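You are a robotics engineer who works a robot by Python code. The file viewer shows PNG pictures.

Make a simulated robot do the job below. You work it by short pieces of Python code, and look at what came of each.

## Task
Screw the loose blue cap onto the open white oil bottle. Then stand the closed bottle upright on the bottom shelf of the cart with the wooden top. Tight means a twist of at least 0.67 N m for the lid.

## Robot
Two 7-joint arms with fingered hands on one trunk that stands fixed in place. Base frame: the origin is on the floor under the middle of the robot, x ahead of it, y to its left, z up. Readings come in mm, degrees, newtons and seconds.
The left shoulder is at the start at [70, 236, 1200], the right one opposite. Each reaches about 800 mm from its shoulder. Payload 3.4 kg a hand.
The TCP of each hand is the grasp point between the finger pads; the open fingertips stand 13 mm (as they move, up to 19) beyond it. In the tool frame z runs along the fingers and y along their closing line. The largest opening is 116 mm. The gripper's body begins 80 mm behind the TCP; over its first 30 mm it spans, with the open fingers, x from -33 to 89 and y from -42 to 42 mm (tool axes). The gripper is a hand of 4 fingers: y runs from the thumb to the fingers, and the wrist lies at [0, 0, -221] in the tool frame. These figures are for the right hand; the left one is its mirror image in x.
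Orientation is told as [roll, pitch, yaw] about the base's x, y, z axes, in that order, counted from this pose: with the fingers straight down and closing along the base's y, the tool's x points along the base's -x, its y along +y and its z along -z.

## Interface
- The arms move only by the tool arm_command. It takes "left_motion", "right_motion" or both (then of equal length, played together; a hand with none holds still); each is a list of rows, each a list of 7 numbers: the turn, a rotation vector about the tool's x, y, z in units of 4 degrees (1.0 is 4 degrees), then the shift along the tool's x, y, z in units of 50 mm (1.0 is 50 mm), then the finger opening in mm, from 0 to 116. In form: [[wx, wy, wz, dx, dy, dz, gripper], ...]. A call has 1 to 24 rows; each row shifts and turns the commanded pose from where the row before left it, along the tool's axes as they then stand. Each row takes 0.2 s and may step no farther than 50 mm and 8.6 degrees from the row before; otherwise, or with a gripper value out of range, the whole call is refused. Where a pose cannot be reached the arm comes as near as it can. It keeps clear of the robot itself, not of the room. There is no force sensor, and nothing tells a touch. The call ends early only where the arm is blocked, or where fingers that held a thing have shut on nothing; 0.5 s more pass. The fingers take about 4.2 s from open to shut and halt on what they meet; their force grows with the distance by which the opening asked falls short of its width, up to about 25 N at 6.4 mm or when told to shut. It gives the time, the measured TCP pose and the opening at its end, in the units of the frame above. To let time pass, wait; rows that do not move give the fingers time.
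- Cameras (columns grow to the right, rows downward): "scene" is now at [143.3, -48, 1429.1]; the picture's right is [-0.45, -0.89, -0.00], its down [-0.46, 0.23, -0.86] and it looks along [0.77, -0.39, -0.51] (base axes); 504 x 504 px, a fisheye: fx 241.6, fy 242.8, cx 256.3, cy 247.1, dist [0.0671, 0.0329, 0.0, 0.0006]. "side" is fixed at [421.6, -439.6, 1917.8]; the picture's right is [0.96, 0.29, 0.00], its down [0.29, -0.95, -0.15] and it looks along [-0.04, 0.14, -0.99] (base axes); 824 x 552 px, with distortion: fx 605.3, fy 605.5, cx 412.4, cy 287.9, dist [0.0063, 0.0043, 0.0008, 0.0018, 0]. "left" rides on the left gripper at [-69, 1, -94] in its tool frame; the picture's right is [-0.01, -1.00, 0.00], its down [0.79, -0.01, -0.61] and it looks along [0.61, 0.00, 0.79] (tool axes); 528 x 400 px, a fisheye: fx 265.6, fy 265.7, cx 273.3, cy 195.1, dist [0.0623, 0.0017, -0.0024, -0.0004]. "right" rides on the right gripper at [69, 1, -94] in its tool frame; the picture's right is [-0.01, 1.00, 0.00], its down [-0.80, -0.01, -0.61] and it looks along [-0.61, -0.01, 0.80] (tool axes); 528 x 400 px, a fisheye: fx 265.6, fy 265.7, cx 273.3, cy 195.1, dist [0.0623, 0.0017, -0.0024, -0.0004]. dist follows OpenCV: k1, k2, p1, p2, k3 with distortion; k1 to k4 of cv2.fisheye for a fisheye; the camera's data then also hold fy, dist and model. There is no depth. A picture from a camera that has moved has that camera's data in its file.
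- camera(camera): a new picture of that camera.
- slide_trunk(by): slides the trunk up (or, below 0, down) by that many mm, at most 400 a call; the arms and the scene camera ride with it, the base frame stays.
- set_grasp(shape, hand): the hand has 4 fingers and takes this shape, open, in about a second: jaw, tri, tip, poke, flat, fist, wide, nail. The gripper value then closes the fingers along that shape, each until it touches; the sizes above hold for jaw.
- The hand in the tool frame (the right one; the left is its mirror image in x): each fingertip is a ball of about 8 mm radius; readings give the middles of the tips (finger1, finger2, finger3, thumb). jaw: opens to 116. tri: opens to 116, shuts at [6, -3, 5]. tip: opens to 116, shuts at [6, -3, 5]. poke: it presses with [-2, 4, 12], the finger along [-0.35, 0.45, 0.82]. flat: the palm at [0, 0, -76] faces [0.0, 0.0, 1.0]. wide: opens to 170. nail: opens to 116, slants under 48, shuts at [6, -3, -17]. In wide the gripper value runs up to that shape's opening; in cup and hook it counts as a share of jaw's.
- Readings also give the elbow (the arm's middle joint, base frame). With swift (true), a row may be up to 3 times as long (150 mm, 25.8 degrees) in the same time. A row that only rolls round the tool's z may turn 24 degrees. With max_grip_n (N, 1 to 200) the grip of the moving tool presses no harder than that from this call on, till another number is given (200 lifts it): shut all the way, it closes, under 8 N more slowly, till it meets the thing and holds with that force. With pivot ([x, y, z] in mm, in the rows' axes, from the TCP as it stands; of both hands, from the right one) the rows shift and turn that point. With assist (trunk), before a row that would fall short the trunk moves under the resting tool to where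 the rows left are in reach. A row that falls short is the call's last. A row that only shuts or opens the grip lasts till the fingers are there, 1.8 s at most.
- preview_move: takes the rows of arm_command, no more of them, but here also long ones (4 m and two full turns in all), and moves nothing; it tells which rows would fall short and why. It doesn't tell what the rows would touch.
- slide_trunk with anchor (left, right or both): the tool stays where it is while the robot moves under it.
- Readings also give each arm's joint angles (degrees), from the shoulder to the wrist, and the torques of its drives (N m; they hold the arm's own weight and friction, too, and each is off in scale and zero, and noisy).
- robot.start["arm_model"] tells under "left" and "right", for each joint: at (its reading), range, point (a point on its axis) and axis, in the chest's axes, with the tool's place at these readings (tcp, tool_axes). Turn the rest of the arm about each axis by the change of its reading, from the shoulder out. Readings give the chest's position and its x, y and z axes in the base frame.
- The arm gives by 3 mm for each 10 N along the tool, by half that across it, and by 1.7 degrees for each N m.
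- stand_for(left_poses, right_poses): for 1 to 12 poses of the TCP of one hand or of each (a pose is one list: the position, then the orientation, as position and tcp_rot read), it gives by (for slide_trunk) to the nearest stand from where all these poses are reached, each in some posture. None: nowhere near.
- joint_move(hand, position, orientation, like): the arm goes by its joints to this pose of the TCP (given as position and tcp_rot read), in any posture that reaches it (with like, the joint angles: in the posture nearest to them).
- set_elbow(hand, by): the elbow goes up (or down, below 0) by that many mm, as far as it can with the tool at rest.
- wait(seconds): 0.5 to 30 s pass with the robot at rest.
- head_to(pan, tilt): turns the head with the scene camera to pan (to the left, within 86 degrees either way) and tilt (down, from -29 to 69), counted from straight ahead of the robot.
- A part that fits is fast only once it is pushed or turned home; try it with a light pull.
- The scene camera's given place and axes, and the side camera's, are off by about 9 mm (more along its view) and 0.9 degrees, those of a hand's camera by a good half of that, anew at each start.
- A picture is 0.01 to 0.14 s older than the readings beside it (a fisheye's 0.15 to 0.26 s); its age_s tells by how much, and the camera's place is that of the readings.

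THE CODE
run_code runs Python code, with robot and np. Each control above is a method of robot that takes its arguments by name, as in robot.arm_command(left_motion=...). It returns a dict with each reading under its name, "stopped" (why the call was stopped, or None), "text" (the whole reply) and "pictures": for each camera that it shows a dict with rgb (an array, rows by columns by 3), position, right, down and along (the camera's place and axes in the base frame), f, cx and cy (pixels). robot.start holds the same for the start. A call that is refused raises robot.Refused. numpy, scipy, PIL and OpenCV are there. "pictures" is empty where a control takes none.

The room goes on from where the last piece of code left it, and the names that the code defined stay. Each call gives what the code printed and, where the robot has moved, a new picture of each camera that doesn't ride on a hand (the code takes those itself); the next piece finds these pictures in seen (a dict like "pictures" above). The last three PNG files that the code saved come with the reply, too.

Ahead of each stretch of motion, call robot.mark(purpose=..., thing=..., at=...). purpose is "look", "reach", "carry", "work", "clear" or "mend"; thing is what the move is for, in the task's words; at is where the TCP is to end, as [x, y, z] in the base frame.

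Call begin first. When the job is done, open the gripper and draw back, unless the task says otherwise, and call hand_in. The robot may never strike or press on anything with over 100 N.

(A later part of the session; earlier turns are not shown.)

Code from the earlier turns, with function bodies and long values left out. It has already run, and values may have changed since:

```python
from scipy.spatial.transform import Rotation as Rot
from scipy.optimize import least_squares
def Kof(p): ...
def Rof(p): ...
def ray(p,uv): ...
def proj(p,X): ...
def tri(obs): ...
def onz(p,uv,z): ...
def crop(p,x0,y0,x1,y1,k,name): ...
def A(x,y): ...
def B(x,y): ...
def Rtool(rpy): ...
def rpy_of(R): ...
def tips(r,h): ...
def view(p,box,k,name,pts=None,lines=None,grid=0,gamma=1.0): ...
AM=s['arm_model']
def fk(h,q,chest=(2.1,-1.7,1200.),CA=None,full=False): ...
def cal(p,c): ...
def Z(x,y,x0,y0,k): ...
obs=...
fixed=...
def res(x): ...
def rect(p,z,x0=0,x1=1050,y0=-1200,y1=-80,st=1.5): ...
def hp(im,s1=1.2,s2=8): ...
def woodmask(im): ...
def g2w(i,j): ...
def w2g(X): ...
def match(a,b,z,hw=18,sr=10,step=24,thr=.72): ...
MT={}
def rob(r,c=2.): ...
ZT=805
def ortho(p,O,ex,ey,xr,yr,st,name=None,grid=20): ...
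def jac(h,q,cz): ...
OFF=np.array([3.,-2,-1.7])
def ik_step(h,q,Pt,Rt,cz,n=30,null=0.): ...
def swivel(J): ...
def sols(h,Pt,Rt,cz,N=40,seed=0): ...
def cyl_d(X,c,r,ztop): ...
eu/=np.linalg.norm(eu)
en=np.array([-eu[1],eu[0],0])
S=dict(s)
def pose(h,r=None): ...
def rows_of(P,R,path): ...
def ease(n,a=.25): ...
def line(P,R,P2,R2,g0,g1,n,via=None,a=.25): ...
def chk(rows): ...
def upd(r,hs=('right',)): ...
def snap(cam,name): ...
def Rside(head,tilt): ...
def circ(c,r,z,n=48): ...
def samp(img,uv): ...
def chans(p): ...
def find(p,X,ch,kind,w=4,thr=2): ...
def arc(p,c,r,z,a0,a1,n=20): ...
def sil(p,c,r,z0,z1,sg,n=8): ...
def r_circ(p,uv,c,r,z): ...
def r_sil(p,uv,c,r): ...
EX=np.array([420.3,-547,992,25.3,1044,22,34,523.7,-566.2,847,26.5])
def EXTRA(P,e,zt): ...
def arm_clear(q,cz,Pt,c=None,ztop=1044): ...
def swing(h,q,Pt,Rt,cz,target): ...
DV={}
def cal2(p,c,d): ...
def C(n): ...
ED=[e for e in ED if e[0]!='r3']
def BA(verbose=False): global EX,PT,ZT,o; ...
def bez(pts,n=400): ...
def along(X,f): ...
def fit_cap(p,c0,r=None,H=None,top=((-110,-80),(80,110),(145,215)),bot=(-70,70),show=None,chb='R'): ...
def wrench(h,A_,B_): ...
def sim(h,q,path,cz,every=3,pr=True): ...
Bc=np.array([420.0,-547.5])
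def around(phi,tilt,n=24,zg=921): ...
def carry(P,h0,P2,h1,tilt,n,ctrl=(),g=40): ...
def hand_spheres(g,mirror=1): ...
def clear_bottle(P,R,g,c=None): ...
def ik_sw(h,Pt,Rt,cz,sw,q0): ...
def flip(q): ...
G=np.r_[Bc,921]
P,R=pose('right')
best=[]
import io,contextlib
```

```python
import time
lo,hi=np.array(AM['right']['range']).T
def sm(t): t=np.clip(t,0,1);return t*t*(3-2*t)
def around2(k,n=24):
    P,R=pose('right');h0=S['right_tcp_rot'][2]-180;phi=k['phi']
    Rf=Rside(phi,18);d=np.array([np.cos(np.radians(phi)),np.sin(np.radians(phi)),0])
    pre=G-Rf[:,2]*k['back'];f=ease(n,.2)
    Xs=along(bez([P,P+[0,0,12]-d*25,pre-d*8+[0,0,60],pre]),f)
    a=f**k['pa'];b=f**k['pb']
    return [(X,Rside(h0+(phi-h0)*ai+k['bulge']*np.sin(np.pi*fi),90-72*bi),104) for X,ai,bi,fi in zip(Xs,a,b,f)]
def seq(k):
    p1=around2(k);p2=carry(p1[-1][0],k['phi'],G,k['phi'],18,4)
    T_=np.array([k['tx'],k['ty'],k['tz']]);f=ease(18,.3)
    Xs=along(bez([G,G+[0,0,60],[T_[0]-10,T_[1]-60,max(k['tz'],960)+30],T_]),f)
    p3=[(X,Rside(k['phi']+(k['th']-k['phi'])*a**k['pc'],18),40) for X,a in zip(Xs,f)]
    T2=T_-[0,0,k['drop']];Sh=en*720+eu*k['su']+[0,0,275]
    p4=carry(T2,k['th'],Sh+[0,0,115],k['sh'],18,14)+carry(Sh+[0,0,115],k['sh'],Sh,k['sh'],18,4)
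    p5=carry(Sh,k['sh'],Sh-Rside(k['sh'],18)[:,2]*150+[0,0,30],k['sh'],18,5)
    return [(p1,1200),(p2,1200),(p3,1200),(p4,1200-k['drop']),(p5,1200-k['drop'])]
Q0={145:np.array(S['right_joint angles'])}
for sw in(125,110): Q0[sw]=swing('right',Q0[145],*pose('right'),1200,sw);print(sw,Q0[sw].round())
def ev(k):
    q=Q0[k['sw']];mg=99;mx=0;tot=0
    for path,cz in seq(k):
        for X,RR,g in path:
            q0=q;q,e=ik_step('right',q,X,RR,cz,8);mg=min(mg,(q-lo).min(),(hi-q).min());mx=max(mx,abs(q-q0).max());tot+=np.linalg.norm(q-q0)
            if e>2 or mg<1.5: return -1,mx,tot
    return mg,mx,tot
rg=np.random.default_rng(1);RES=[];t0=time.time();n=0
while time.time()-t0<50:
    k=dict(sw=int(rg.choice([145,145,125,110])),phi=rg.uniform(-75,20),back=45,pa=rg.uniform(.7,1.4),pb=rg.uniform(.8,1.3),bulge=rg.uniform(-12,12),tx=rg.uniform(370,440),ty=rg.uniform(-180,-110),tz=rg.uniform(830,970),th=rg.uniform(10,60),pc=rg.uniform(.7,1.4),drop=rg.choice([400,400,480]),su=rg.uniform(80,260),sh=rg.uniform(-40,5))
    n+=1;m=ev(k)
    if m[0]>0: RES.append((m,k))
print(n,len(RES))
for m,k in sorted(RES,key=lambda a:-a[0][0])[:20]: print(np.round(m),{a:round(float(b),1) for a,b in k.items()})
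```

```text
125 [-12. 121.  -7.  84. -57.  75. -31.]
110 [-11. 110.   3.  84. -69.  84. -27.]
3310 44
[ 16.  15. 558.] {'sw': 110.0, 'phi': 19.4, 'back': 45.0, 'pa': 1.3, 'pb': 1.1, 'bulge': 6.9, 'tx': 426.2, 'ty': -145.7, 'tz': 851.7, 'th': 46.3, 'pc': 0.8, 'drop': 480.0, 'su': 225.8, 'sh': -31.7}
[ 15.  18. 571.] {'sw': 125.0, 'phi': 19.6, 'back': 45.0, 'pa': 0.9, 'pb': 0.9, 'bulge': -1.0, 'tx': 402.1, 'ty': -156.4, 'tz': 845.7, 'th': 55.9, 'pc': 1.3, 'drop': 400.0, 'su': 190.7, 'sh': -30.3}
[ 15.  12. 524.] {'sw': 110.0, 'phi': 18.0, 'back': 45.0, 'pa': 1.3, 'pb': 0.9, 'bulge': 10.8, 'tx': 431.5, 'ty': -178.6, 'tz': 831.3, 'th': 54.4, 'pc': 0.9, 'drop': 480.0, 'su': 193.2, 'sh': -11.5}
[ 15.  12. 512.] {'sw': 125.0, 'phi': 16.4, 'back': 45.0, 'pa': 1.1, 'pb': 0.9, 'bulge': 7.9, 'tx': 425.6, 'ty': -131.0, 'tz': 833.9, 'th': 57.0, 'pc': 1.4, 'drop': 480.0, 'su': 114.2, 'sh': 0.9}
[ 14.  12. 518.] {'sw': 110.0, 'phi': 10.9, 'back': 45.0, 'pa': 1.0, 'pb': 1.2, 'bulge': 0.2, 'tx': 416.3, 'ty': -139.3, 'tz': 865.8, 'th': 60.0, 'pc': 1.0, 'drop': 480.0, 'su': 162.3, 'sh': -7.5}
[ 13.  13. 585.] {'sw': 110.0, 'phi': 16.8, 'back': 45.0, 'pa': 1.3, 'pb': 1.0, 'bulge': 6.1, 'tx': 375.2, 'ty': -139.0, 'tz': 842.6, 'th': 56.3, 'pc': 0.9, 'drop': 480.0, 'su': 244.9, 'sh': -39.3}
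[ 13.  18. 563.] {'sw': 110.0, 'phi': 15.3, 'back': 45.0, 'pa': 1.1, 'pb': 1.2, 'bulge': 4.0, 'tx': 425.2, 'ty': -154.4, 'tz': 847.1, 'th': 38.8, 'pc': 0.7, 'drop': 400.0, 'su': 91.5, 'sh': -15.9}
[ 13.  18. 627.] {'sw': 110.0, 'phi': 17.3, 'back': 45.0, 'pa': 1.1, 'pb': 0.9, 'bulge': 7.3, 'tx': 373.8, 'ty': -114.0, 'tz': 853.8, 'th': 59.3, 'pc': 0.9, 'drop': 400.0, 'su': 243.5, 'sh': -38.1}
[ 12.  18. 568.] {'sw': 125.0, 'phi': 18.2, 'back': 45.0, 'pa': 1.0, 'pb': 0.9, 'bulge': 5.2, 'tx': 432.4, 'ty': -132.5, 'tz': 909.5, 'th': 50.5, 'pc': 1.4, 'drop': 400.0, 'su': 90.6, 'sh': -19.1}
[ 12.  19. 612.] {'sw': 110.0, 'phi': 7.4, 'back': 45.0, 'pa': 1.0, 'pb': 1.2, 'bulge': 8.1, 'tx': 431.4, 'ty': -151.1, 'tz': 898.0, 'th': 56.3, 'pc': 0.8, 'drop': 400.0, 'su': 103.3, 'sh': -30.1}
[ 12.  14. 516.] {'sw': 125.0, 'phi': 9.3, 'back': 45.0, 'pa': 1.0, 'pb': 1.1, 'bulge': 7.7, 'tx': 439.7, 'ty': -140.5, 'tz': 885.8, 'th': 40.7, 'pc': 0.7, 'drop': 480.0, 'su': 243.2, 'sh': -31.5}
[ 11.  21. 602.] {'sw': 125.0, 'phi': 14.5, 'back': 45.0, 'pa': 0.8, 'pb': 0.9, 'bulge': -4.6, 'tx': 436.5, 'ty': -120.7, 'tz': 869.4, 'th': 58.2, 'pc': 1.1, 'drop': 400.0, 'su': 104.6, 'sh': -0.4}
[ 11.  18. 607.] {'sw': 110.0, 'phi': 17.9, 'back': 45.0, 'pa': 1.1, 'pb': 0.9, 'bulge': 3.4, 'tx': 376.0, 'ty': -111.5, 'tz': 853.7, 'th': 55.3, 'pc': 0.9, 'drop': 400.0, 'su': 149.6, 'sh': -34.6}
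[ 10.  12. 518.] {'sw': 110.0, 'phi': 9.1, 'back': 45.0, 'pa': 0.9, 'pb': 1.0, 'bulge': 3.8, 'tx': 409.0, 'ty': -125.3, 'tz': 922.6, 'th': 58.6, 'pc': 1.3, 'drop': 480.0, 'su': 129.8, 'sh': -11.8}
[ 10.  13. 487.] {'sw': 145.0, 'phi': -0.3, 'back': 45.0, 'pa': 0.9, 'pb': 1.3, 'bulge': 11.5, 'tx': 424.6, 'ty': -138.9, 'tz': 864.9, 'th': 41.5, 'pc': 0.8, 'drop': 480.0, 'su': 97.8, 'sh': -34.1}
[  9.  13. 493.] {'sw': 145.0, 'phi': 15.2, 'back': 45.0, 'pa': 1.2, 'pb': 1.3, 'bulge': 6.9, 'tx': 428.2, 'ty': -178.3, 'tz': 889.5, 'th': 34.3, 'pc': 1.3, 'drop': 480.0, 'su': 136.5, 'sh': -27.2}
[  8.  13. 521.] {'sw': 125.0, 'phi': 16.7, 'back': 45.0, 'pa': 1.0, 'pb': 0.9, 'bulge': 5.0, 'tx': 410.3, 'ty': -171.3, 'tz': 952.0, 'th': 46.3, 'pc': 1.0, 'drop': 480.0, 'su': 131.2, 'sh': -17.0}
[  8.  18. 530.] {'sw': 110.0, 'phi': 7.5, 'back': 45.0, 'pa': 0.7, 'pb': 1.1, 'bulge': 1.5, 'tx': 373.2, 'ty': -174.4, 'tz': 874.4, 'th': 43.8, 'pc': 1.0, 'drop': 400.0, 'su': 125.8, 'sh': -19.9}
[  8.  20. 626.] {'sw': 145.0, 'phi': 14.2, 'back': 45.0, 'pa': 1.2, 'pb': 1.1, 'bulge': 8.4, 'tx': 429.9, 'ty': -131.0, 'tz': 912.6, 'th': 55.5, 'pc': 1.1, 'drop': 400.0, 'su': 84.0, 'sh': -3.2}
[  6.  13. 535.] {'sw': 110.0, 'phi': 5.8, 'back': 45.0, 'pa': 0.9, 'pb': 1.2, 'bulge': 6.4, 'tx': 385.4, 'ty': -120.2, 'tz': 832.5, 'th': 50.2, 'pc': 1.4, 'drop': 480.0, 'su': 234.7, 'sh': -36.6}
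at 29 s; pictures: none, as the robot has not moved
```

```python
def detail(k):
    q=Q0[k['sw']];print(k)
    for path,cz in seq(k): q=sim('right',q,path,cz,4)
    print([round(clear_bottle(X,RR,min(104,62+5.4*(i+1)))[0]) for i,(X,RR,g) in enumerate(around2(k))])
k=dict(sw=145,phi=5,back=35,pa=1.0,pb=1.3,bulge=8,tx=420,ty=-145,tz=865,th=45,pc=.9,drop=400,su=130,sh=-25)
print(ev(k));detail(k)
k2=dict(k,sw=125,phi=15);print(ev(k2));detail(k2)
```

```text
(np.float64(6.289896032024529), np.float64(17.654716643590966), np.float64(544.7516280415771))
{'sw': 145, 'phi': 5, 'back': 35, 'pa': 1.0, 'pb': 1.3, 'bulge': 8, 'tx': 420, 'ty': -145, 'tz': 865, 'th': 45, 'pc': 0.9, 'drop': 400, 'su': 130, 'sh': -25}
   3 [-11. 135. -21.  90. -43.  62. -46.] sw 144 elb [ 132. -438. 1376.] e 0.0
   7 [  1. 136. -32. 106. -55.  45. -55.] sw 143 elb [  91. -437. 1386.] e 0.0
   11 [  9. 137. -47. 119. -71.  19. -61.] sw 145 elb [  61. -437. 1387.] e 0.0
   15 [ -3. 138. -58. 121. -76. -22. -71.] sw 162 elb [  95. -436. 1387.] e 0.0
   19 [ -2. 122. -68. 112. -87. -46. -79.] sw 162 elb [  84. -482. 1321.] e 0.0
   23 [ -2. 114. -70. 104. -93. -56. -79.] sw 162 elb [  82. -497. 1284.] e 0.0
   worst 0.0 max dq 12.8 [ -2. 114. -70. 104. -93. -56. -79.]
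   3 [ -2. 109. -65. 101. -94. -49. -79.] sw 154 elb [  84. -503. 1263.] e 0.1
   worst 0.1 max dq 2.3 [ -2. 109. -65. 101. -94. -49. -79.]
   3 [ -1. 115. -64. 109. -97. -50. -79.] sw 155 elb [  84. -494. 1294.] e 0.0
   7 [  1. 117. -59. 126. -96. -44. -92.] sw 147 elb [  83. -490. 1303.] e 0.0
   11 [  -0.   99.  -50.  133.  -88.  -28. -117.] sw 122 elb [  88. -509. 1220.] e 0.0
   15 [   1.   73.  -50.  123.  -91.  -12. -131.] sw 93 elb [  89. -492. 1101.] e 0.1
   17 [   2.   71.  -52.  121.  -98.  -11. -126.] sw 91 elb [  92. -487. 1090.] e 0.0
   worst 0.1 max dq 8.4 [   2.   71.  -52.  121.  -98.  -11. -126.]
   3 [  -4.   75.  -48.  118.  -86.  -22. -132.] sw 101 elb [  82. -494.  706.] e 0.0
   7 [  -7.   74.  -45.  106.  -67.  -37. -135.] sw 108 elb [  78. -493.  702.] e 0.0
   11 [  -1.   64.  -42.   88.  -50.  -41. -141.] sw 99 elb [  90. -474.  665.] e 0.0
   15 [   5.   52.  -44.   69.  -62.  -38. -133.] sw 92 elb [ 106. -438.  617.] e 0.0
   17 [  13.   40.  -49.   45.  -80.  -36. -115.] sw 90 elb [ 137. -393.  585.] e 0.1
   worst 0.1 max dq 15.2 [  13.   40.  -49.   45.  -80.  -36. -115.]
   3 [ -19.   62.  -41.   96.  -60.  -58. -134.] sw 110 elb [  44. -468.  655.] e 0.0
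   4 [ -21.   64.  -41.   99.  -60.  -60. -134.] sw 113 elb [  41. -473.  664.] e 0.0
   worst 0.1 max dq 17.7 [ -21.   64.  -41.   99.  -60.  -60. -134.]
[9, 10, 9, 7, 5, 4, 5, 5, 6, 8, 10, 11, 13, 14, 13, 13, 14, 16, 18, 20, 21, 22, 22, 23]
(-1, np.float64(16.98487375373672), np.float64(268.90535221211536))
{'sw': 125, 'phi': 15, 'back': 35, 'pa': 1.0, 'pb': 1.3, 'bulge': 8, 'tx': 420, 'ty': -145, 'tz': 865, 'th': 45, 'pc': 0.9, 'drop': 400, 'su': 130, 'sh': -25}
   3 [ -4. 120. -13.  90. -61.  73. -38.] sw 123 elb [ 107. -476. 1328.] e 0.0
   7 [ 15. 122. -33. 105. -72.  58. -51.] sw 123 elb [  59. -477. 1332.] e 0.0
   11 [ 28. 126. -54. 116. -80.  32. -67.] sw 127 elb [  17. -471. 1333.] e 0.0
   15 [  55.  123.  -85.  116.  -67.   14. -110.] sw 119 elb [ -33. -480. 1275.] e 0.0
   19 [ 110.  130. -125.  103.  -43.   31. -166.] sw 90 elb [ -74. -459. 1129.] e 0.0
   23 [ 135.  141. -131.   94.  -53.   49. -171.] sw 68 elb [ -58. -425. 1046.] e 0.0
   worst 0.1 max dq 17.0 [ 135.  141. -131.   94.  -53.   49. -171.]
   3 [ 140.  138. -137.   92.  -54.   45. -171.] sw 67 elb [ -37. -433. 1041.] e 0.1
   worst 0.1 max dq 2.2 [ 140.  138. -137.   92.  -54.   45. -171.]
   3 [ 134.  138. -134.  101.  -55.   44. -166.] sw 69 elb [ -51. -435. 1054.] e 0.0
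   7 [ 127.  139. -140.  122.  -62.   35. -159.] sw 72 elb [ -71. -431. 1067.] e 0.0
   11 [ 111.  116. -146.  136.  -45.    8. -171.] sw 91 elb [ -19. -489. 1140.] e 28.9
   15 [  87.   69. -145.  123.  -80.  -35. -126.] sw 121 elb [ 183. -485. 1172.] e 0.0
   17 [  85.   65. -145.  121.  -80.  -37. -125.] sw 123 elb [ 196. -478. 1166.] e 0.1
   worst 67.4 max dq 44.7 [  85.   65. -145.  121.  -80.  -37. -125.]
   3 [  83.   71. -145.  118.  -76.  -44. -125.] sw 127 elb [ 171. -489.  764.] e 0.0
   7 [  77.   72. -142.  106.  -58.  -56. -122.] sw 135 elb [ 164. -490.  755.] e 0.0
   11 [  71.   65. -137.   88.  -36.  -60. -116.] sw 139 elb [ 190. -475.  738.] e 0.0
   15 [  59.   52. -135.   69.  -31.  -60. -106.] sw 149 elb [ 218. -439.  689.] e 0.0
   17 [  46.   39. -133.   45.  -30.  -56.  -96.] sw 157 elb [ 219. -391.  630.] e 0.1
   worst 0.1 max dq 15.2 [  46.   39. -133.   45.  -30.  -56.  -96.]
   3 [  57.   62. -139.   96.  -36.  -81. -112.] sw 154 elb [ 181. -468.  703.] e 0.0
   4 [  58.   63. -140.   99.  -37.  -83. -113.] sw 155 elb [ 176. -472.  707.] e 0.0
   worst 0.0 max dq 17.6 [  58.   63. -140.   99.  -37.  -83. -113.]
[9, 10, 9, 7, 4, 3, 3, 3, 3, 5, 7, 9, 11, 12, 11, 11, 13, 15, 17, 19, 21, 22, 22, 23]
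at 29 s; pictures: none, as the robot has not moved
```

```python
def around2(k,n=22):
    P,R=pose('right');h0=S['right_tcp_rot'][2]-180;phi=k['phi'];f=ease(n,.2)
    e=np.array([k['back']*np.cos(np.radians(18)),0,G[2]+k['back']*np.sin(np.radians(18))])
    RZ=along(bez([[1.6,0,P[2]],[12,0,P[2]+k['up']],e+[8,0,70],e]),f)
    hd=h0+(phi-h0)*f**k['pa']+k['bulge']*np.sin(np.pi*f);tl=90-72*f**k['pb']
    d0=P[:2]-(Bc-1.6*np.array([np.cos(np.radians(h0)),np.sin(np.radians(h0))]))
    return [(np.r_[Bc+d0*(1-fi)-rz[0]*np.array([np.cos(np.radians(h)),np.sin(np.radians(h))]),rz[2]],Rside(h,t),min(104,60+5.4*(i+1))) for i,(rz,h,t,fi) in enumerate(zip(RZ,hd,tl,f))]
def ik_w(h,q,Pt,Rt,cz,W,lam):
    q=np.array(q,float)
    for _ in range(12):
        P,R,J,AX,Jm=jac(h,q,cz);e=np.r_[(Pt-OFF-P)/1000,Rot.from_matrix(Rt@R.T).as_rotvec()]
        if np.linalg.norm(e)<3e-4: break
        Jf=Jm*W;q=np.clip(q+W*np.degrees(Jf.T@np.linalg.solve(Jf@Jf.T+lam*np.eye(6),e)),lo,hi)
    return q
for phi in(-15,-8,0,7):
  for bulge,pb in((0,1.3),(8,1.3),(16,1.3)):
    k.update(phi=phi,bulge=bulge,pb=pb,up=20);pa=around2(k);ends=[]
    for sd_ in range(4):
        W=np.exp(np.random.default_rng(sd_).normal(0,.2 if sd_ else 0,7));q=Q0[145];m=99;mx=0
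        for X,RR,g in pa: q0=q;q=ik_w('right',q,X,RR,1200,W,1e-4);m=min(m,(q-lo).min(),(hi-q).min());mx=max(mx,abs(q-q0).max())
        ends.append(f"{q[[0,4,5,6]].round().astype(int).tolist()} m{m:.0f} d{mx:.0f}")
    print(phi,bulge,pb,*ends,'cl',min(round(clear_bottle(X,RR,g)[0]) for X,RR,g in pa))
```

```text
-15 0 1.3 [119, -164, 8, -51] m0 d37 [119, -164, 8, -51] m0 d34 [119, -164, 8, -51] m0 d33 [119, -164, 8, -51] m0 d35 cl 8
-15 8 1.3 [-17, -56, -63, -100] m0 d28 [-24, -54, -66, -98] m0 d25 [119, -164, 8, -51] m0 d27 [119, -164, 8, -51] m0 d31 cl 8
-15 16 1.3 [-23, -54, -66, -98] m0 d19 [119, -164, 8, -51] m0 d23 [119, -164, 8, -51] m0 d30 [119, -164, 8, -51] m0 d23 cl 8
-8 0 1.3 [110, -164, -3, -45] m0 d28 [110, -164, -3, -45] m0 d28 [110, -164, -3, -45] m0 d29 [110, -164, -3, -45] m0 d27 cl 8
-8 8 1.3 [-16, -67, -62, -93] m0 d20 [-21, -66, -64, -92] m0 d22 [110, -164, -3, -45] m0 d25 [110, -164, -3, -45] m0 d28 cl 8
-8 16 1.3 [-17, -67, -62, -93] m1 d18 [110, -164, -3, -45] m0 d21 [110, -164, -3, -45] m0 d21 [110, -164, -3, -45] m0 d20 cl 8
0 0 1.3 [102, -164, -15, -40] m0 d44 [102, -164, -15, -40] m0 d30 [102, -164, -15, -40] m0 d27 [102, -164, -15, -40] m0 d27 cl 8
0 8 1.3 [-16, -80, -61, -84] m0 d17 [102, -164, -15, -40] m0 d23 [102, -164, -15, -40] m0 d30 [102, -164, -15, -40] m0 d26 cl 8
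0 16 1.3 [25, -93, -45, -85] m12 d8 [14, -89, -49, -85] m13 d13 [12, -89, -50, -85] m13 d12 [15, -90, -49, -85] m13 d11 cl 8
7 0 1.3 [-11, -93, -60, -77] m0 d18 [-14, -92, -61, -77] m0 d21 [96, -164, -26, -38] m0 d25 [96, -164, -26, -38] m0 d26 cl 8
7 8 1.3 [-6, -95, -58, -77] m4 d16 [79, -140, -30, -56] m10 d18 [83, -144, -29, -53] m11 d18 [79, -139, -30, -56] m11 d17 cl 8
7 16 1.3 [124, -46, 32, -172] m0 d17 [126, -49, 33, -170] m2 d17 [124, -46, 32, -172] m0 d17 [134, -62, 39, -162] m0 d18 cl 8
at 29 s; pictures: none, as the robot has not moved
```

```python
Ws=[np.exp(np.random.default_rng(i).normal(0,.25 if i else 0,7)) for i in range(6)]
def ev2(k):
    pa=around2(k);m=99;mx=0;ends=[]
    for W in Ws:
        q=Q0[k['sw']]
        for X,RR,g in pa:
            q0=q;q=ik_w('right',q,X,RR,1200,W,1e-4);m=min(m,(q-lo).min(),(hi-q).min());mx=max(mx,abs(q-q0).max())
            if m<5: return None
        if q[0]>45 or q[5]>0: return None
        ends.append(q)
    cl=min(clear_bottle(X,RR,g)[0] for X,RR,g in pa[4:])
    return m,mx,np.ptp(ends,axis=0).max(),cl,np.mean(ends,0).round()
RES=[];t0=time.time();n=0
while time.time()-t0<55:
    kk=dict(k,sw=int(rg.choice([145,145,125])),phi=rg.uniform(-25,15),back=rg.uniform(15,35),pa=rg.uniform(.7,1.3),pb=rg.uniform(1,2.),bulge=rg.uniform(-5,25),up=rg.uniform(0,20))
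    n+=1;m=ev2(kk)
    if m and m[3]>7: RES.append((m,kk))
print(n,len(RES))
for sw in(145,125):
  for m,kk in sorted([a for a in RES if a[1]['sw']==sw],key=lambda a:a[0][1]+a[0][2]*.2)[:10]: print(np.round(m[:4]),m[4],{a:round(float(kk[a]),2) for a in('sw','phi','back','pa','pb','bulge','up')})
```

```text
3568 50
[11. 16. 41. 16.] [   6.  112.  -72.  115.  -66.  -51. -101.] {'sw': 145.0, 'phi': -10.42, 'back': 18.81, 'pa': 0.88, 'pb': 1.34, 'bulge': 23.07, 'up': 12.13}
[12. 16. 45. 15.] [  9. 112. -74. 111. -78. -49. -93.] {'sw': 145.0, 'phi': -4.81, 'back': 17.64, 'pa': 0.82, 'pb': 1.48, 'bulge': 15.64, 'up': 17.15}
[13. 18. 37. 13.] [  5. 113. -72. 115. -70. -51. -98.] {'sw': 145.0, 'phi': -8.46, 'back': 23.41, 'pa': 1.01, 'pb': 1.89, 'bulge': 21.91, 'up': 14.83}
[10. 17. 46. 17.] [  8. 113. -75. 113. -77. -51. -94.] {'sw': 145.0, 'phi': -5.49, 'back': 27.73, 'pa': 0.91, 'pb': 1.4, 'bulge': 18.02, 'up': 3.75}
[10. 17. 44. 17.] [  7. 113. -74. 112. -77. -50. -93.] {'sw': 145.0, 'phi': -5.18, 'back': 21.67, 'pa': 1.01, 'pb': 1.38, 'bulge': 20.06, 'up': 15.22}
[11. 18. 43. 16.] [  3. 113. -69. 115. -67. -52. -99.] {'sw': 145.0, 'phi': -9.69, 'back': 17.58, 'pa': 0.86, 'pb': 1.35, 'bulge': 21.72, 'up': 12.48}
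[13. 19. 37. 17.] [   9.  114.  -75.  118.  -67.  -52. -101.] {'sw': 145.0, 'phi': -10.92, 'back': 31.03, 'pa': 0.89, 'pb': 1.84, 'bulge': 23.04, 'up': 19.18}
[11. 18. 43. 17.] [  11.  112.  -74.  117.  -62.  -50. -105.] {'sw': 145.0, 'phi': -12.99, 'back': 18.86, 'pa': 0.71, 'pb': 1.2, 'bulge': 23.37, 'up': 11.87}
[13. 18. 45. 17.] [ 15. 113. -80. 115. -75. -49. -97.] {'sw': 145.0, 'phi': -7.34, 'back': 32.19, 'pa': 0.84, 'pb': 1.89, 'bulge': 18.05, 'up': 9.84}
[13. 19. 51. 13.] [  18.  111.  -80.  116.  -66.  -48. -104.] {'sw': 145.0, 'phi': -11.17, 'back': 19.6, 'pa': 0.77, 'pb': 1.75, 'bulge': 23.8, 'up': 14.6}
[13. 15. 25. 17.] [  27.  107.  -87.   97. -115.  -46.  -68.] {'sw': 125.0, 'phi': 11.0, 'back': 15.18, 'pa': 1.03, 'pb': 1.08, 'bulge': 11.25, 'up': 12.46}
[20. 18. 18.  8.] [  27.  109.  -87.  102. -105.  -44.  -76.] {'sw': 125.0, 'phi': 5.93, 'back': 16.38, 'pa': 0.98, 'pb': 1.89, 'bulge': 6.89, 'up': 19.88}
[13. 19. 26. 17.] [  18.  109.  -82.   98. -111.  -50.  -69.] {'sw': 125.0, 'phi': 10.8, 'back': 25.9, 'pa': 1.1, 'pb': 1.49, 'bulge': 7.91, 'up': 12.17}
[12. 19. 34. 16.] [  22.  110.  -85.   98. -112.  -49.  -69.] {'sw': 125.0, 'phi': 10.58, 'back': 29.24, 'pa': 0.92, 'pb': 1.96, 'bulge': -1.84, 'up': 19.95}
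[13. 21. 25. 13.] [  15.  108.  -79.   95. -114.  -52.  -67.] {'sw': 125.0, 'phi': 13.18, 'back': 22.96, 'pa': 0.94, 'pb': 1.9, 'bulge': -3.27, 'up': 14.27}
at 29 s; pictures: none, as the robot has not moved
```

```python
k.update(sw=145,phi=-6,back=20,pa=.88,pb=1.6,bulge=18,up=12);print(ev2(k))
pa=around2(k);sq=seq(k)
rows=rows_of(*pose('right'),pa);chk(rows);print(robot.preview_move(right_motion=rows)['text'])
up=lambda p:[(X+[0,0,400],RR,g) for X,RR,g in p]
full=pa[1::2]+[sq[1][0][-1]]+sq[2][0][2::3]+up(sq[3][0][5::4])+up(sq[4][0][-1:])
print(len(full),robot.preview_move(right_motion=rows_of(*pose('right'),full))['text'])
detail(k)
print([round(clear_bottle(X,RR,g)[0]) for X,RR,g in pa])
print(np.array([X for X,_,_ in pa]).round())
```

```text
(np.float64(12.325405491027993), np.float64(18.046464842525715), np.float64(57.883085807238906), np.float64(14.097883690531944), array([  6., 113., -73., 112., -75., -51., -94.]))
22 rows; max turn 7.142582570005672 max step 7.186257030385872
every row is in reach
right fingertips at the last pose, as now bent (base frame): [[409.0, -573.0, 942.0], [397.0, -570.0, 905.0], [403.0, -523.0, 905.0], [415.0, -522.0, 941.0]]
23 every row is in reach
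right fingertips at the last pose, as now bent (base frame): [[386.0, -488.0, 765.0], [377.0, -481.0, 729.0], [397.0, -438.0, 729.0], [409.0, -441.0, 765.0]]
{'sw': 145, 'phi': -6, 'back': 20, 'pa': 0.88, 'pb': 1.6, 'bulge': 18, 'tx': 420, 'ty': -145, 'tz': 865, 'th': 45, 'pc': 0.9, 'drop': 400, 'su': 130, 'sh': -25, 'up': 12}
   3 [-13. 133. -19.  90. -43.  63. -50.] sw 143 elb [ 136. -441. 1371.] e 0.0
   7 [ -0. 131. -29. 104. -56.  48. -66.] sw 139 elb [  96. -452. 1368.] e 0.0
   11 [ 13. 129. -47. 115. -67.  23. -78.] sw 138 elb [  54. -461. 1358.] e 0.0
   15 [ 13. 127. -64. 119. -73. -13. -86.] sw 146 elb [  50. -471. 1342.] e 0.0
   19 [ 13. 114. -76. 114. -76. -43. -95.] sw 149 elb [  57. -498. 1283.] e 0.0
   21 [ 13. 111. -78. 112. -76. -48. -95.] sw 150 elb [  59. -501. 1272.] e 0.0
   worst 0.1 max dq 11.0 [ 13. 111. -78. 112. -76. -48. -95.]
   3 [ 14. 108. -75. 109. -75. -44. -97.] sw 146 elb [  63. -504. 1259.] e 0.0
   worst 0.0 max dq 1.1 [ 14. 108. -75. 109. -75. -44. -97.]
   3 [ 14. 114. -74. 116. -83. -43. -93.] sw 146 elb [  56. -496. 1287.] e 0.0
   7 [  14.  114.  -70.  130.  -87.  -39. -102.] sw 139 elb [  58. -496. 1288.] e 0.0
   11 [  13.   97.  -63.  134.  -81.  -27. -124.] sw 119 elb [  80. -510. 1211.] e 0.0
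   15 [  13.   76.  -64.  124.  -87.  -16. -132.] sw 97 elb [ 103. -494. 1112.] e 0.0
   17 [  13.   73.  -64.  121.  -93.  -15. -128.] sw 95 elb [ 106. -490. 1101.] e 0.1
   worst 0.1 max dq 7.1 [  13.   73.  -64.  121.  -93.  -15. -128.]
   3 [   9.   77.  -63.  118.  -84.  -26. -131.] sw 105 elb [  96. -496.  716.] e 0.0
   7 [   7.   76.  -61.  106.  -65.  -41. -132.] sw 113 elb [  94. -496.  714.] e 0.0
   11 [  10.   68.  -58.   88.  -48.  -45. -136.] sw 107 elb [ 107. -481.  681.] e 0.0
   15 [  13.   56.  -59.   69.  -57.  -42. -129.] sw 102 elb [ 123. -447.  633.] e 0.0
   17 [  17.   42.  -62.   45.  -72.  -40. -113.] sw 100 elb [ 149. -400.  594.] e 0.1
   worst 0.1 max dq 15.2 [  17.   42.  -62.   45.  -72.  -40. -113.]
   3 [  -6.   67.  -59.   96.  -56.  -63. -130.] sw 120 elb [  72. -477.  668.] e 0.0
   4 [  -7.   68.  -59.   99.  -55.  -66. -130.] sw 122 elb [  69. -481.  676.] e 0.0
   worst 0.0 max dq 17.7 [  -7.   68.  -59.   99.  -55.  -66. -130.]
[9, 11, 13, 15, 18, 20, 21, 18, 16, 15, 14, 14, 15, 18, 18, 19, 19, 19, 19, 19, 19, 19]
[8, 10, 12, 14, 17, 19, 21, 18, 16, 15, 14, 14, 15, 18, 18, 19, 19, 19, 19, 19, 19, 19]
[[ 418. -545. 1042.]
 [ 417. -543. 1043.]
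 [ 415. -540. 1041.]
 [ 413. -538. 1037.]
 [ 410. -537. 1030.]
 [ 407. -537. 1023.]
 [ 405. -538. 1017.]
 [ 403. -538. 1010.]
 [ 402. -539. 1003.]
 [ 401. -540.  996.]
 [ 400. -541.  989.]
 [ 399. -542.  982.]
 [ 399. -543.  975.]
 [ 399. -544.  968.]
 [ 399. -545.  961.]
 [ 399. -545.  954.]
 [ 399. -545.  947.]
 [ 400. -545.  940.]
 [ 400. -545.  934.]
 [ 401. -545.  930.]
 [ 401. -546.  928.]
 [ 401. -546.  927.]]
at 29 s; pictures: scene, side
```

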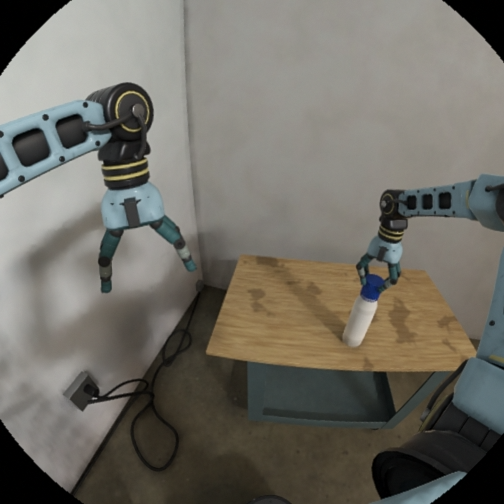

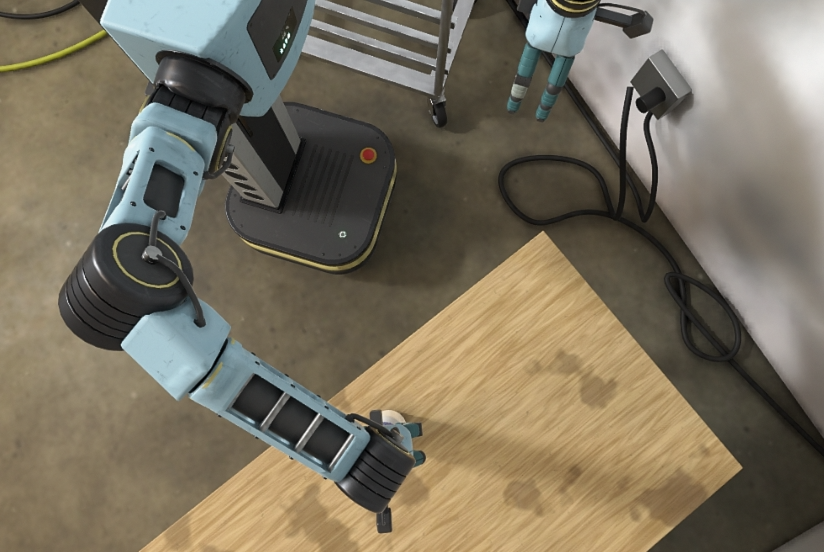

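```python
robot.mark(purpose="clear",thing="blue cap",at=[418,-545.5,1041])
r=upd(robot.arm_command(right_motion=[[0,0,0,0,0,0,66]]))
pa=[(X,RR,min(112,66+5.4*(i+1))) for i,(X,RR,g) in enumerate(around2(k,24))]
rows=rows_of(*pose('right'),pa);chk(rows);pv=robot.preview_move(right_motion=rows);print(pv['text'])
if 'every row' in pv['text'] and S['right_grip_width']>60:
    robot.mark(purpose="reach",thing="white oil bottle",at=G.tolist())
    r=upd(robot.arm_command(right_motion=rows))
    snap('right','r12');snap('scene','sc12');snap('side','sd12')
    L=lambda p:[circ(Bc,25.3,993),circ(Bc,26.3,1048),circ(Bc,33.5,ZT),sil(p,Bc,33.5,796,950,1),sil(p,Bc,33.5,796,950,-1)]
    view(C('r12'),(0,0,528,400),2,'a.png',tips(S,'right'),L(C('r12')),grid=20)
    view(C('sc12'),(320,250,440,370),7,'b.png',tips(S,'right'),L(C('sc12')),grid=20)
    view(C('sd12'),(300,370,440,490),7,'c.png',tips(S,'right'),L(C('sd12')),grid=20)
```

```text
t 29.8 stopped None chest [3.5, -2.3, 1199.4]
  right position [419.6, -545.9, 1039.1]
  right tcp_rot [0.1, -0.2, 112.0]
  right grip_width 65.4
  right fingertips [[18.7, 41.3, 3.2], [-19.3, 41.1, 4.6], [-19.3, -42.0, 4.0], [18.4, -42.3, 4.4]]
  right joint angles [-17.2, 134.1, -17.4, 83.9, -38.3, 65.4, -40.2]
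  right joint torques [5.7, 9.72, 4.42, -5.06, 0.08, -0.12, -0.1]
  right elbow [150.6, -439.7, 1369.8]
  swivel 145
24 rows; max turn 6.4277859226123715 max step 6.516383445561782
every row is in reach
right fingertips at the last pose, as now bent (base frame): [[406.0, -588.0, 943.0], [394.0, -587.0, 907.0], [403.0, -504.0, 907.0], [415.0, -505.0, 943.0]]
t 35.0 stopped None chest [3.1, -2.6, 1199.1]
  right position [399.9, -545.6, 925.7]
  right tcp_rot [0.6, 71.8, 174.7]
  right grip_width 113.4
  right fingertips [[19.3, 63.8, 5.3], [-18.5, 64.7, 5.2], [-19.7, -63.7, 5.1], [19.2, -63.7, 5.2]]
  right joint angles [7.1, 111.7, -73.1, 112.2, -75.0, -49.6, -95.3]
  right joint torques [2.65, 11.01, 3.64, -1.57, 0.07, -1.08, -0.07]
  right elbow [68.8, -498.9, 1273.0]
  swivel 152
at 35 s; pictures: scene, side, a.png, b.png, c.png
```

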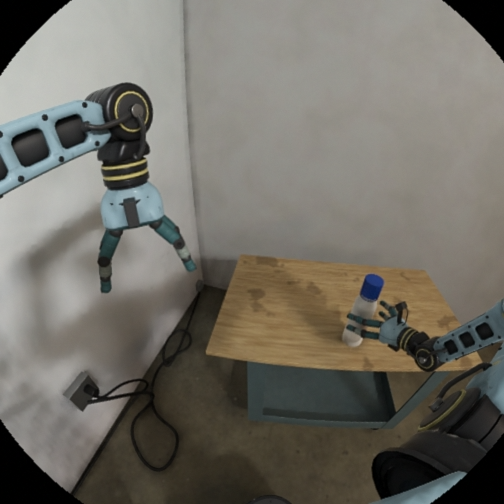

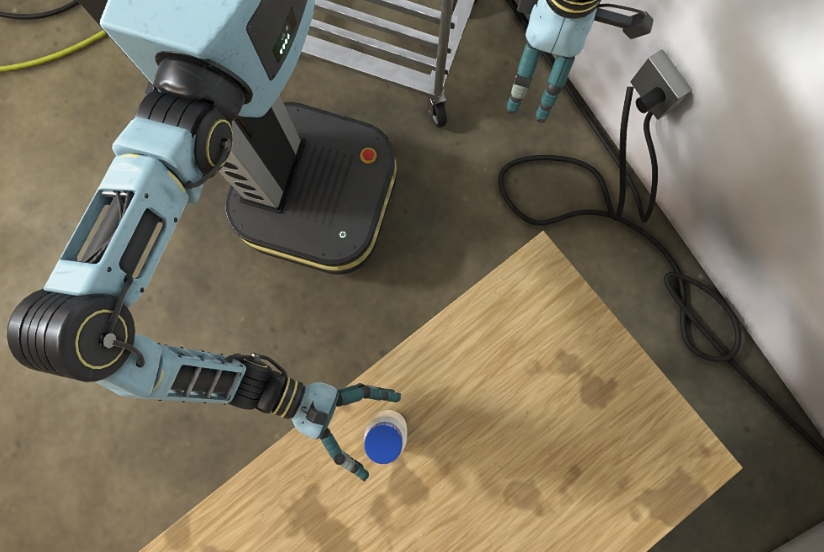

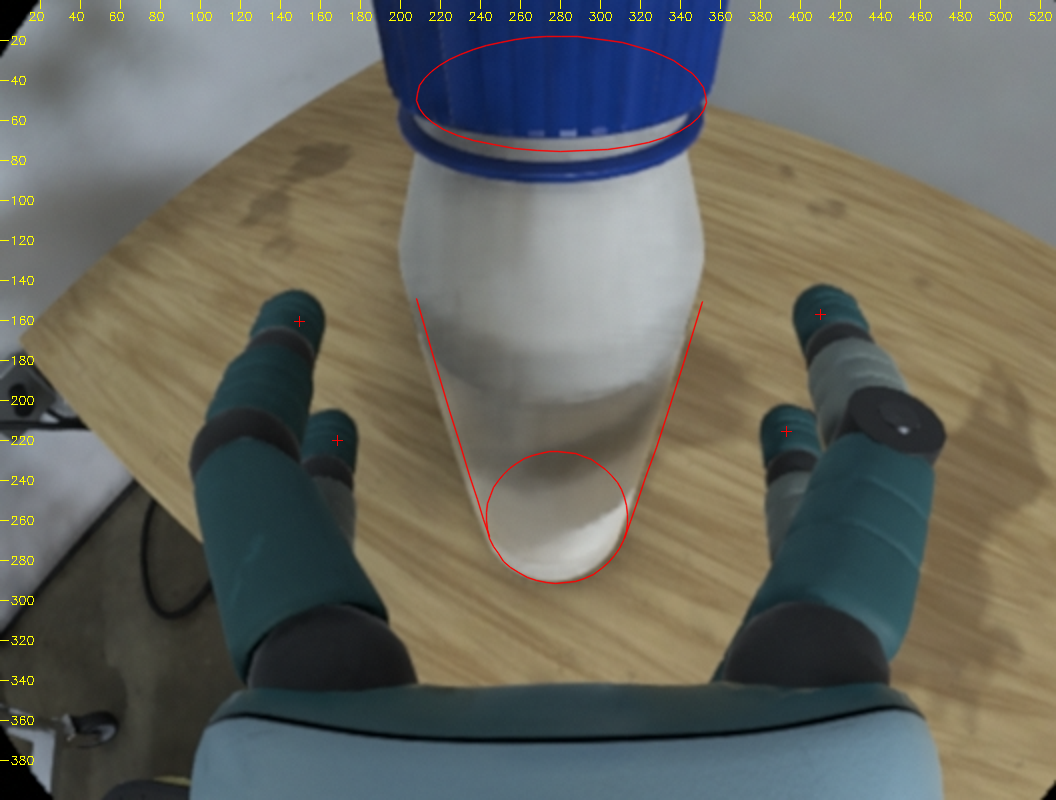

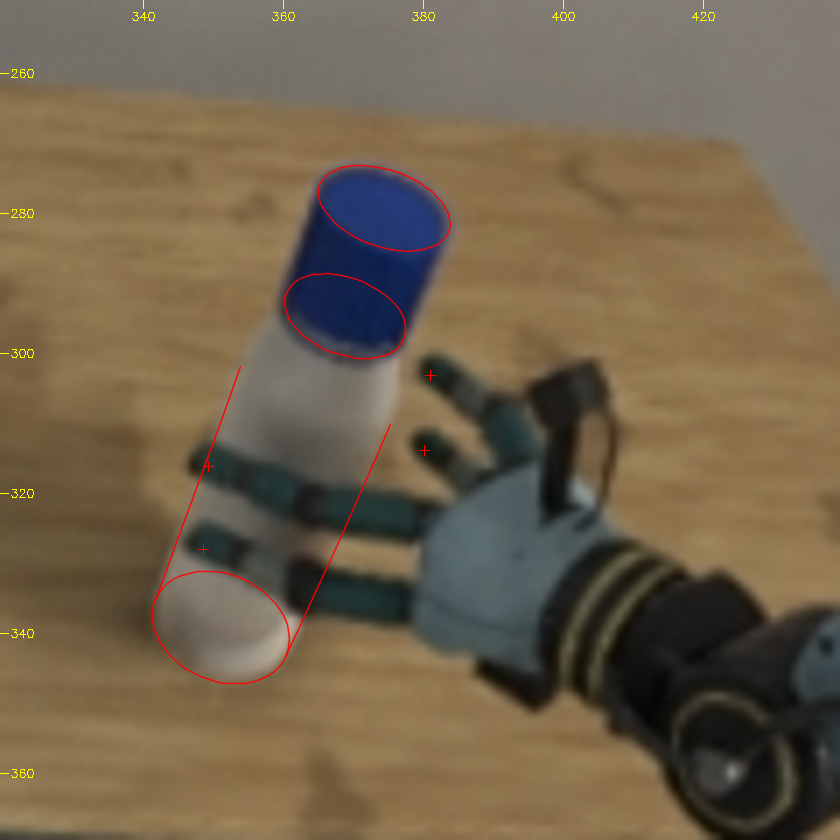

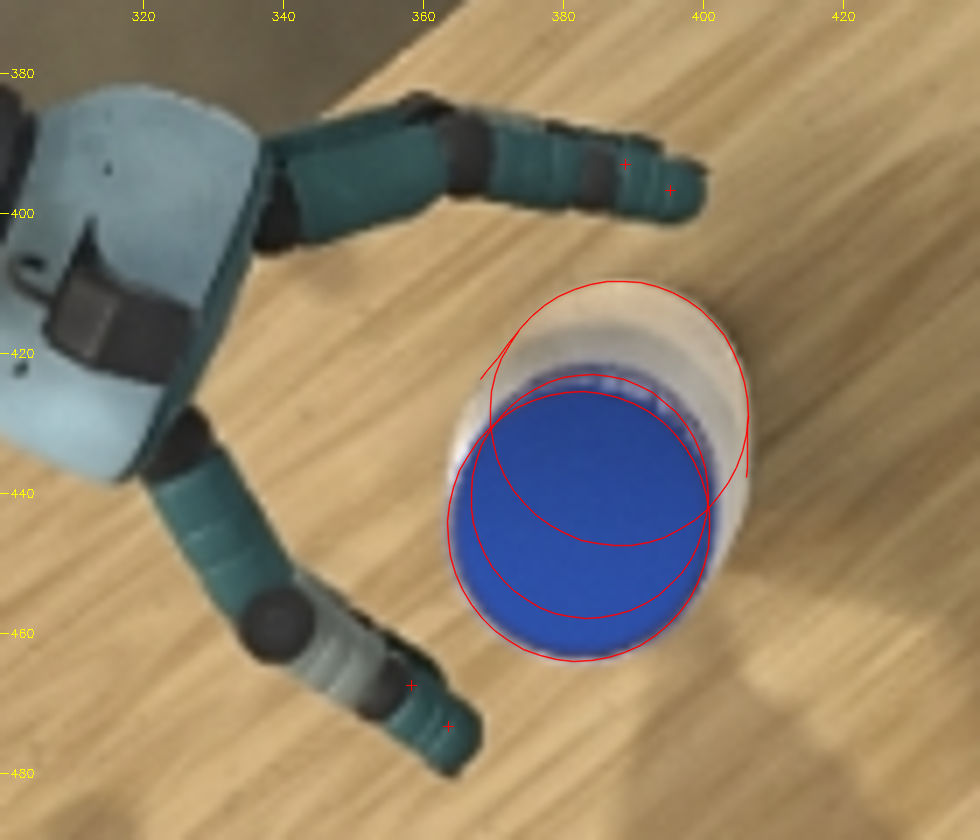

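```python
DV['r12']=np.zeros(6);v='r12'
for a,b in[('sd0','r12'),('r1','r12'),('r2','r12')]:
    MT[a,b]=match(a,b,ZT,step=16,hw=14);print(a,b,len(MT[a,b]))
obs['c1'].append(('r12',Z(19,337,0,0,2)))
ED.append((v,'ring',find(C(v),arc(C(v),Bc,25.3,989,-60,60,8),'R','min',8)))
T12=tips(S,'right')
fixed+= [('sd12',T12[3],Z(674,190,300,370,7)),('sd12',T12[0],Z(449,736,300,370,7)),('sc12',T12[3],Z(207,463,320,250,7)),('sc12',T12[2],Z(203,541,320,250,7)),('sc12',T12[0],Z(437,371,320,250,7)),('sc12',T12[1],Z(430,445,320,250,7))]
BA(True)
p=C('sd12');u=find(p,arc(p,Bc,26.3,1046,90,270,24),'R','edge',3)
oo=least_squares(lambda x:r_circ(p,u,x[:2],x[2],EX[4]+5),[420,-547,26]);print('cap centre by side',oo.x)
p=C('r12');u=np.vstack([find(p,sil(p,Bc,33.5,830,935,sg,10),'blue','edge',6) for sg in(1,-1)])
oo=least_squares(lambda x:r_sil(p,u,x,EX[6]),Bc,loss='soft_l1');print('body by hand cam',oo.x)
L=lambda p:[circ(EX[:2],25.3,EX[2]),circ(EX[:2],33.5,ZT),circ(EX[:2],33.5,ZT+155),sil(p,EX[:2],33.5,796,950,1),sil(p,EX[:2],33.5,796,950,-1)]
view(C('r12'),(100,0,450,320),3,'a.png',tips(S,'right'),L(C('r12')),grid=20)
```

```text
sd0 r12 34
r1 r12 32
r2 r12 30
scene [-2.82  2.53  0.08 -0.32  0.5  -0.83] +- [1.39 1.25 1.53 0.08 0.1  0.06]
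side [ 2.31  2.97 -2.98 -0.46  0.56  0.35] +- [1.09 1.17 1.92 0.06 0.06 0.08]
left [-3.27 -0.5  -2.8  -0.27  0.25 -0.11] +- [1.48 1.72 1.51 0.14 0.14 0.14]
right [-2.04 -3.38 -8.92 -0.01 -0.32  0.18] +- [0.36 0.39 0.72 0.06 0.06 0.08]
  r0 [ 0.46  0.28  0.4   0.05 -0.02 -0.02]
  r1 [-0.32 -0.6  -0.42  0.01 -0.15 -0.14]
  r2 [ 0.06  0.3  -0.04 -0.06 -0.04 -0.06]
  r3 [ 1.24  1.13  4.44 -0.02  0.02  0.04]
  l0 [ 0.04  0.16  0.01 -0.03  0.05  0.05]
  r6 [-0.73  0.74 -0.23  0.17 -0.14  0.02]
  r12 [-0.25 -1.17  0.48 -0.06  0.38  0.05]
ZT 793.3 0.7 cost 243.38166369822147 1379 [ 420.92 -547.73  990.62   25.35 1040.82   22.09   33.6   525.87 -566.82  843.2    26.21] [0.32 0.34 0.61 0.14 0.68 0.17 0.12 0.39 0.41 0.72 0.14]
mouth [ 421.1 -548.  1040.5] [[-0.1, -0.2], [0.1, -0.2], [-0.2, -0.1]]
cap [ 525.3 -567.   841.7] [[0.2, -0.1], [-0.1, -0.1], [-0.1, -0.1]]
c1 [ 596.8 -110.2  793.1] [[-0.3, -0.9], [0.0, 0.6], [0.1, -0.1], [-0.2, 0.4], [-0.5, 0.4]]
c2 [1050.8 -427.4  793.3] [[-0.3, -0.2], [-0.0, 0.1], [0.1, -0.2]]
c3 [  514.4 -1194.3   793.3] [[-0.1, 0.1], [-0.1, 0.0]]
c4 [  58.  -877.3  793.2] [[0.1, -0.1], [0.0, 0.3], [-0.4, 0.1], [0.4, 0.1]]
estop [137.3 123.8 243.9] [[-0.1, -0.1], [0.2, -0.2]]
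led [ 137.6 -120.6  246.2] [[0.0, 0.0], [-0.0, 0.0]]
f1 [ 331.4 -403.5   -0.5] [[0.2, 0.3], [0.2, 0.3]]
legL [ 569.9 -236.5  118.3] [[-0.0, 0.0], [0.0, -0.0]]
lipL [ 529.6 -293.3  240.4] [[0.1, -1.8], [-0.5, -0.1], [-0.0, -0.7]]
cap centre by side [ 420.56277911 -546.36257369   26.55022078]
body by hand cam [ 421.67382039 -547.50019228]
at 35 s; pictures: a.png
```

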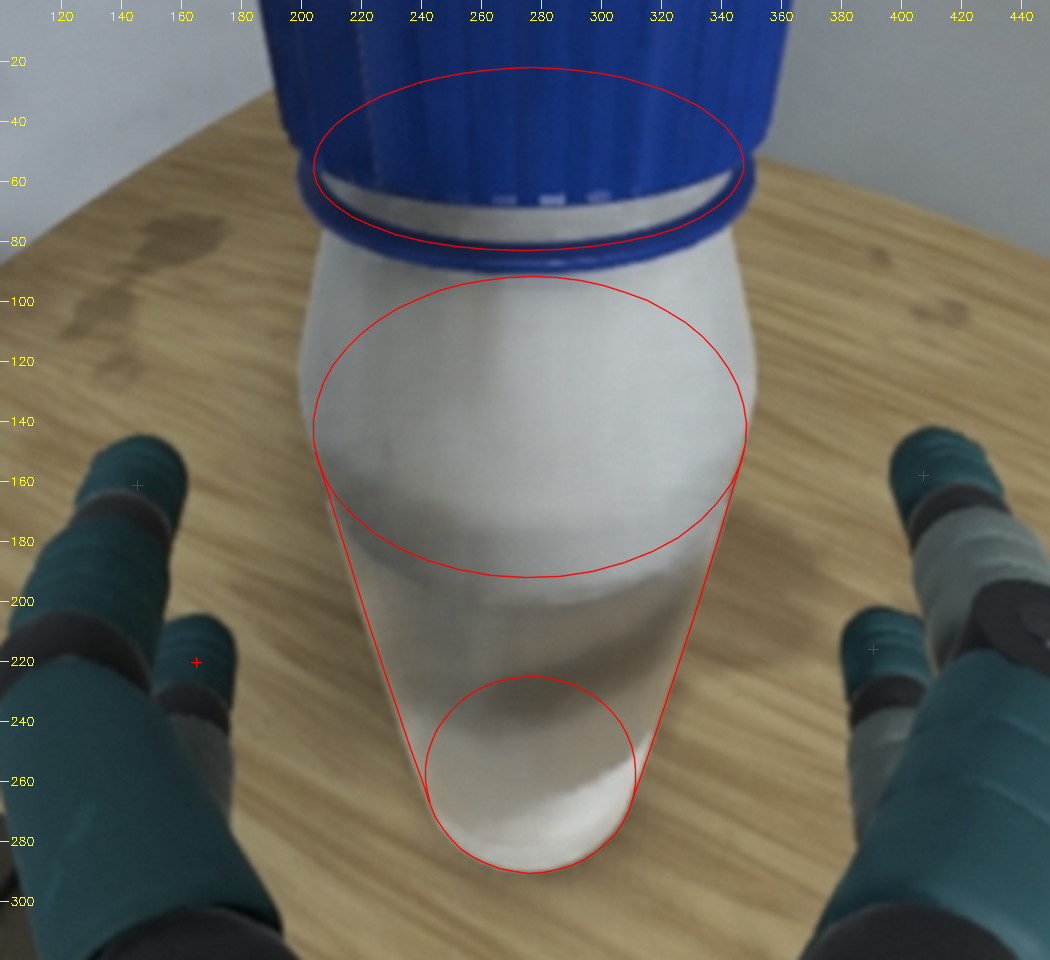

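```python
Bc=np.array([420.8,-546.8]);Rg=Rside(-6,18);G=np.r_[Bc-3.5*np.array([np.cos(np.radians(-6)),np.sin(np.radians(-6))]),922]
P,R=pose('right');S12=dict(S)
rows=rows_of(P,R,line(P,R,G,Rg,112,90,4))+[[0,0,0,0,0,0,45]]
r=upd(robot.arm_command(right_motion=rows),('right','left'))
snap('right','r13');snap('scene','sc13');snap('side','sd13');S13=dict(S)
L=lambda p:[circ(Bc,25.3,EX[2]),circ(Bc,26.4,1046),circ(Bc,33.5,ZT),sil(p,Bc,33.5,796,950,1),sil(p,Bc,33.5,796,950,-1)]
view(C('r13'),(100,0,450,320),3,'a.png',tips(S,'right'),L(C('r13')),grid=20)
view(C('sd13'),(300,370,440,490),7,'c.png',tips(S,'right'),L(C('sd13')),grid=20)
```

```text
t 37.2 stopped None chest [3.0, -2.2, 1199.1]
  right position [417.5, -547.5, 923.1]
  right tcp_rot [0.8, 72.4, 174.3]
  right grip_width 55.7
  right fingertips [[19.0, 36.8, 4.3], [-18.7, 37.1, 5.6], [-18.7, -36.1, 3.5], [18.3, -35.2, 4.3]]
  right joint angles [7.7, 109.0, -70.7, 110.1, -73.2, -47.1, -97.2]
  right joint torques [2.35, 11.88, 4.17, -1.56, 0.14, -1.0, -0.1]
  right elbow [70.4, -504.1, 1265.1]
  swivel 148
  left position [474.2, -23.5, 1215.1]
  left tcp_rot [0.1, 0.1, 0.0]
  left grip_width 115.7
  left fingertips [[-19.4, 66.9, 4.9], [19.3, 66.3, 5.8], [18.9, -65.6, 5.1], [-19.1, -65.4, 5.4]]
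  left joint angles [129.8, 0.4, -106.0, 57.9, -48.5, 99.4, -34.6]
  left joint torques [8.34, 2.62, 4.05, -2.37, -0.04, -0.06, 0.0]
  left elbow [284.7, 210.5, 1367.0]
  swivel -124
at 37 s; pictures: scene, side, a.png, c.png
```

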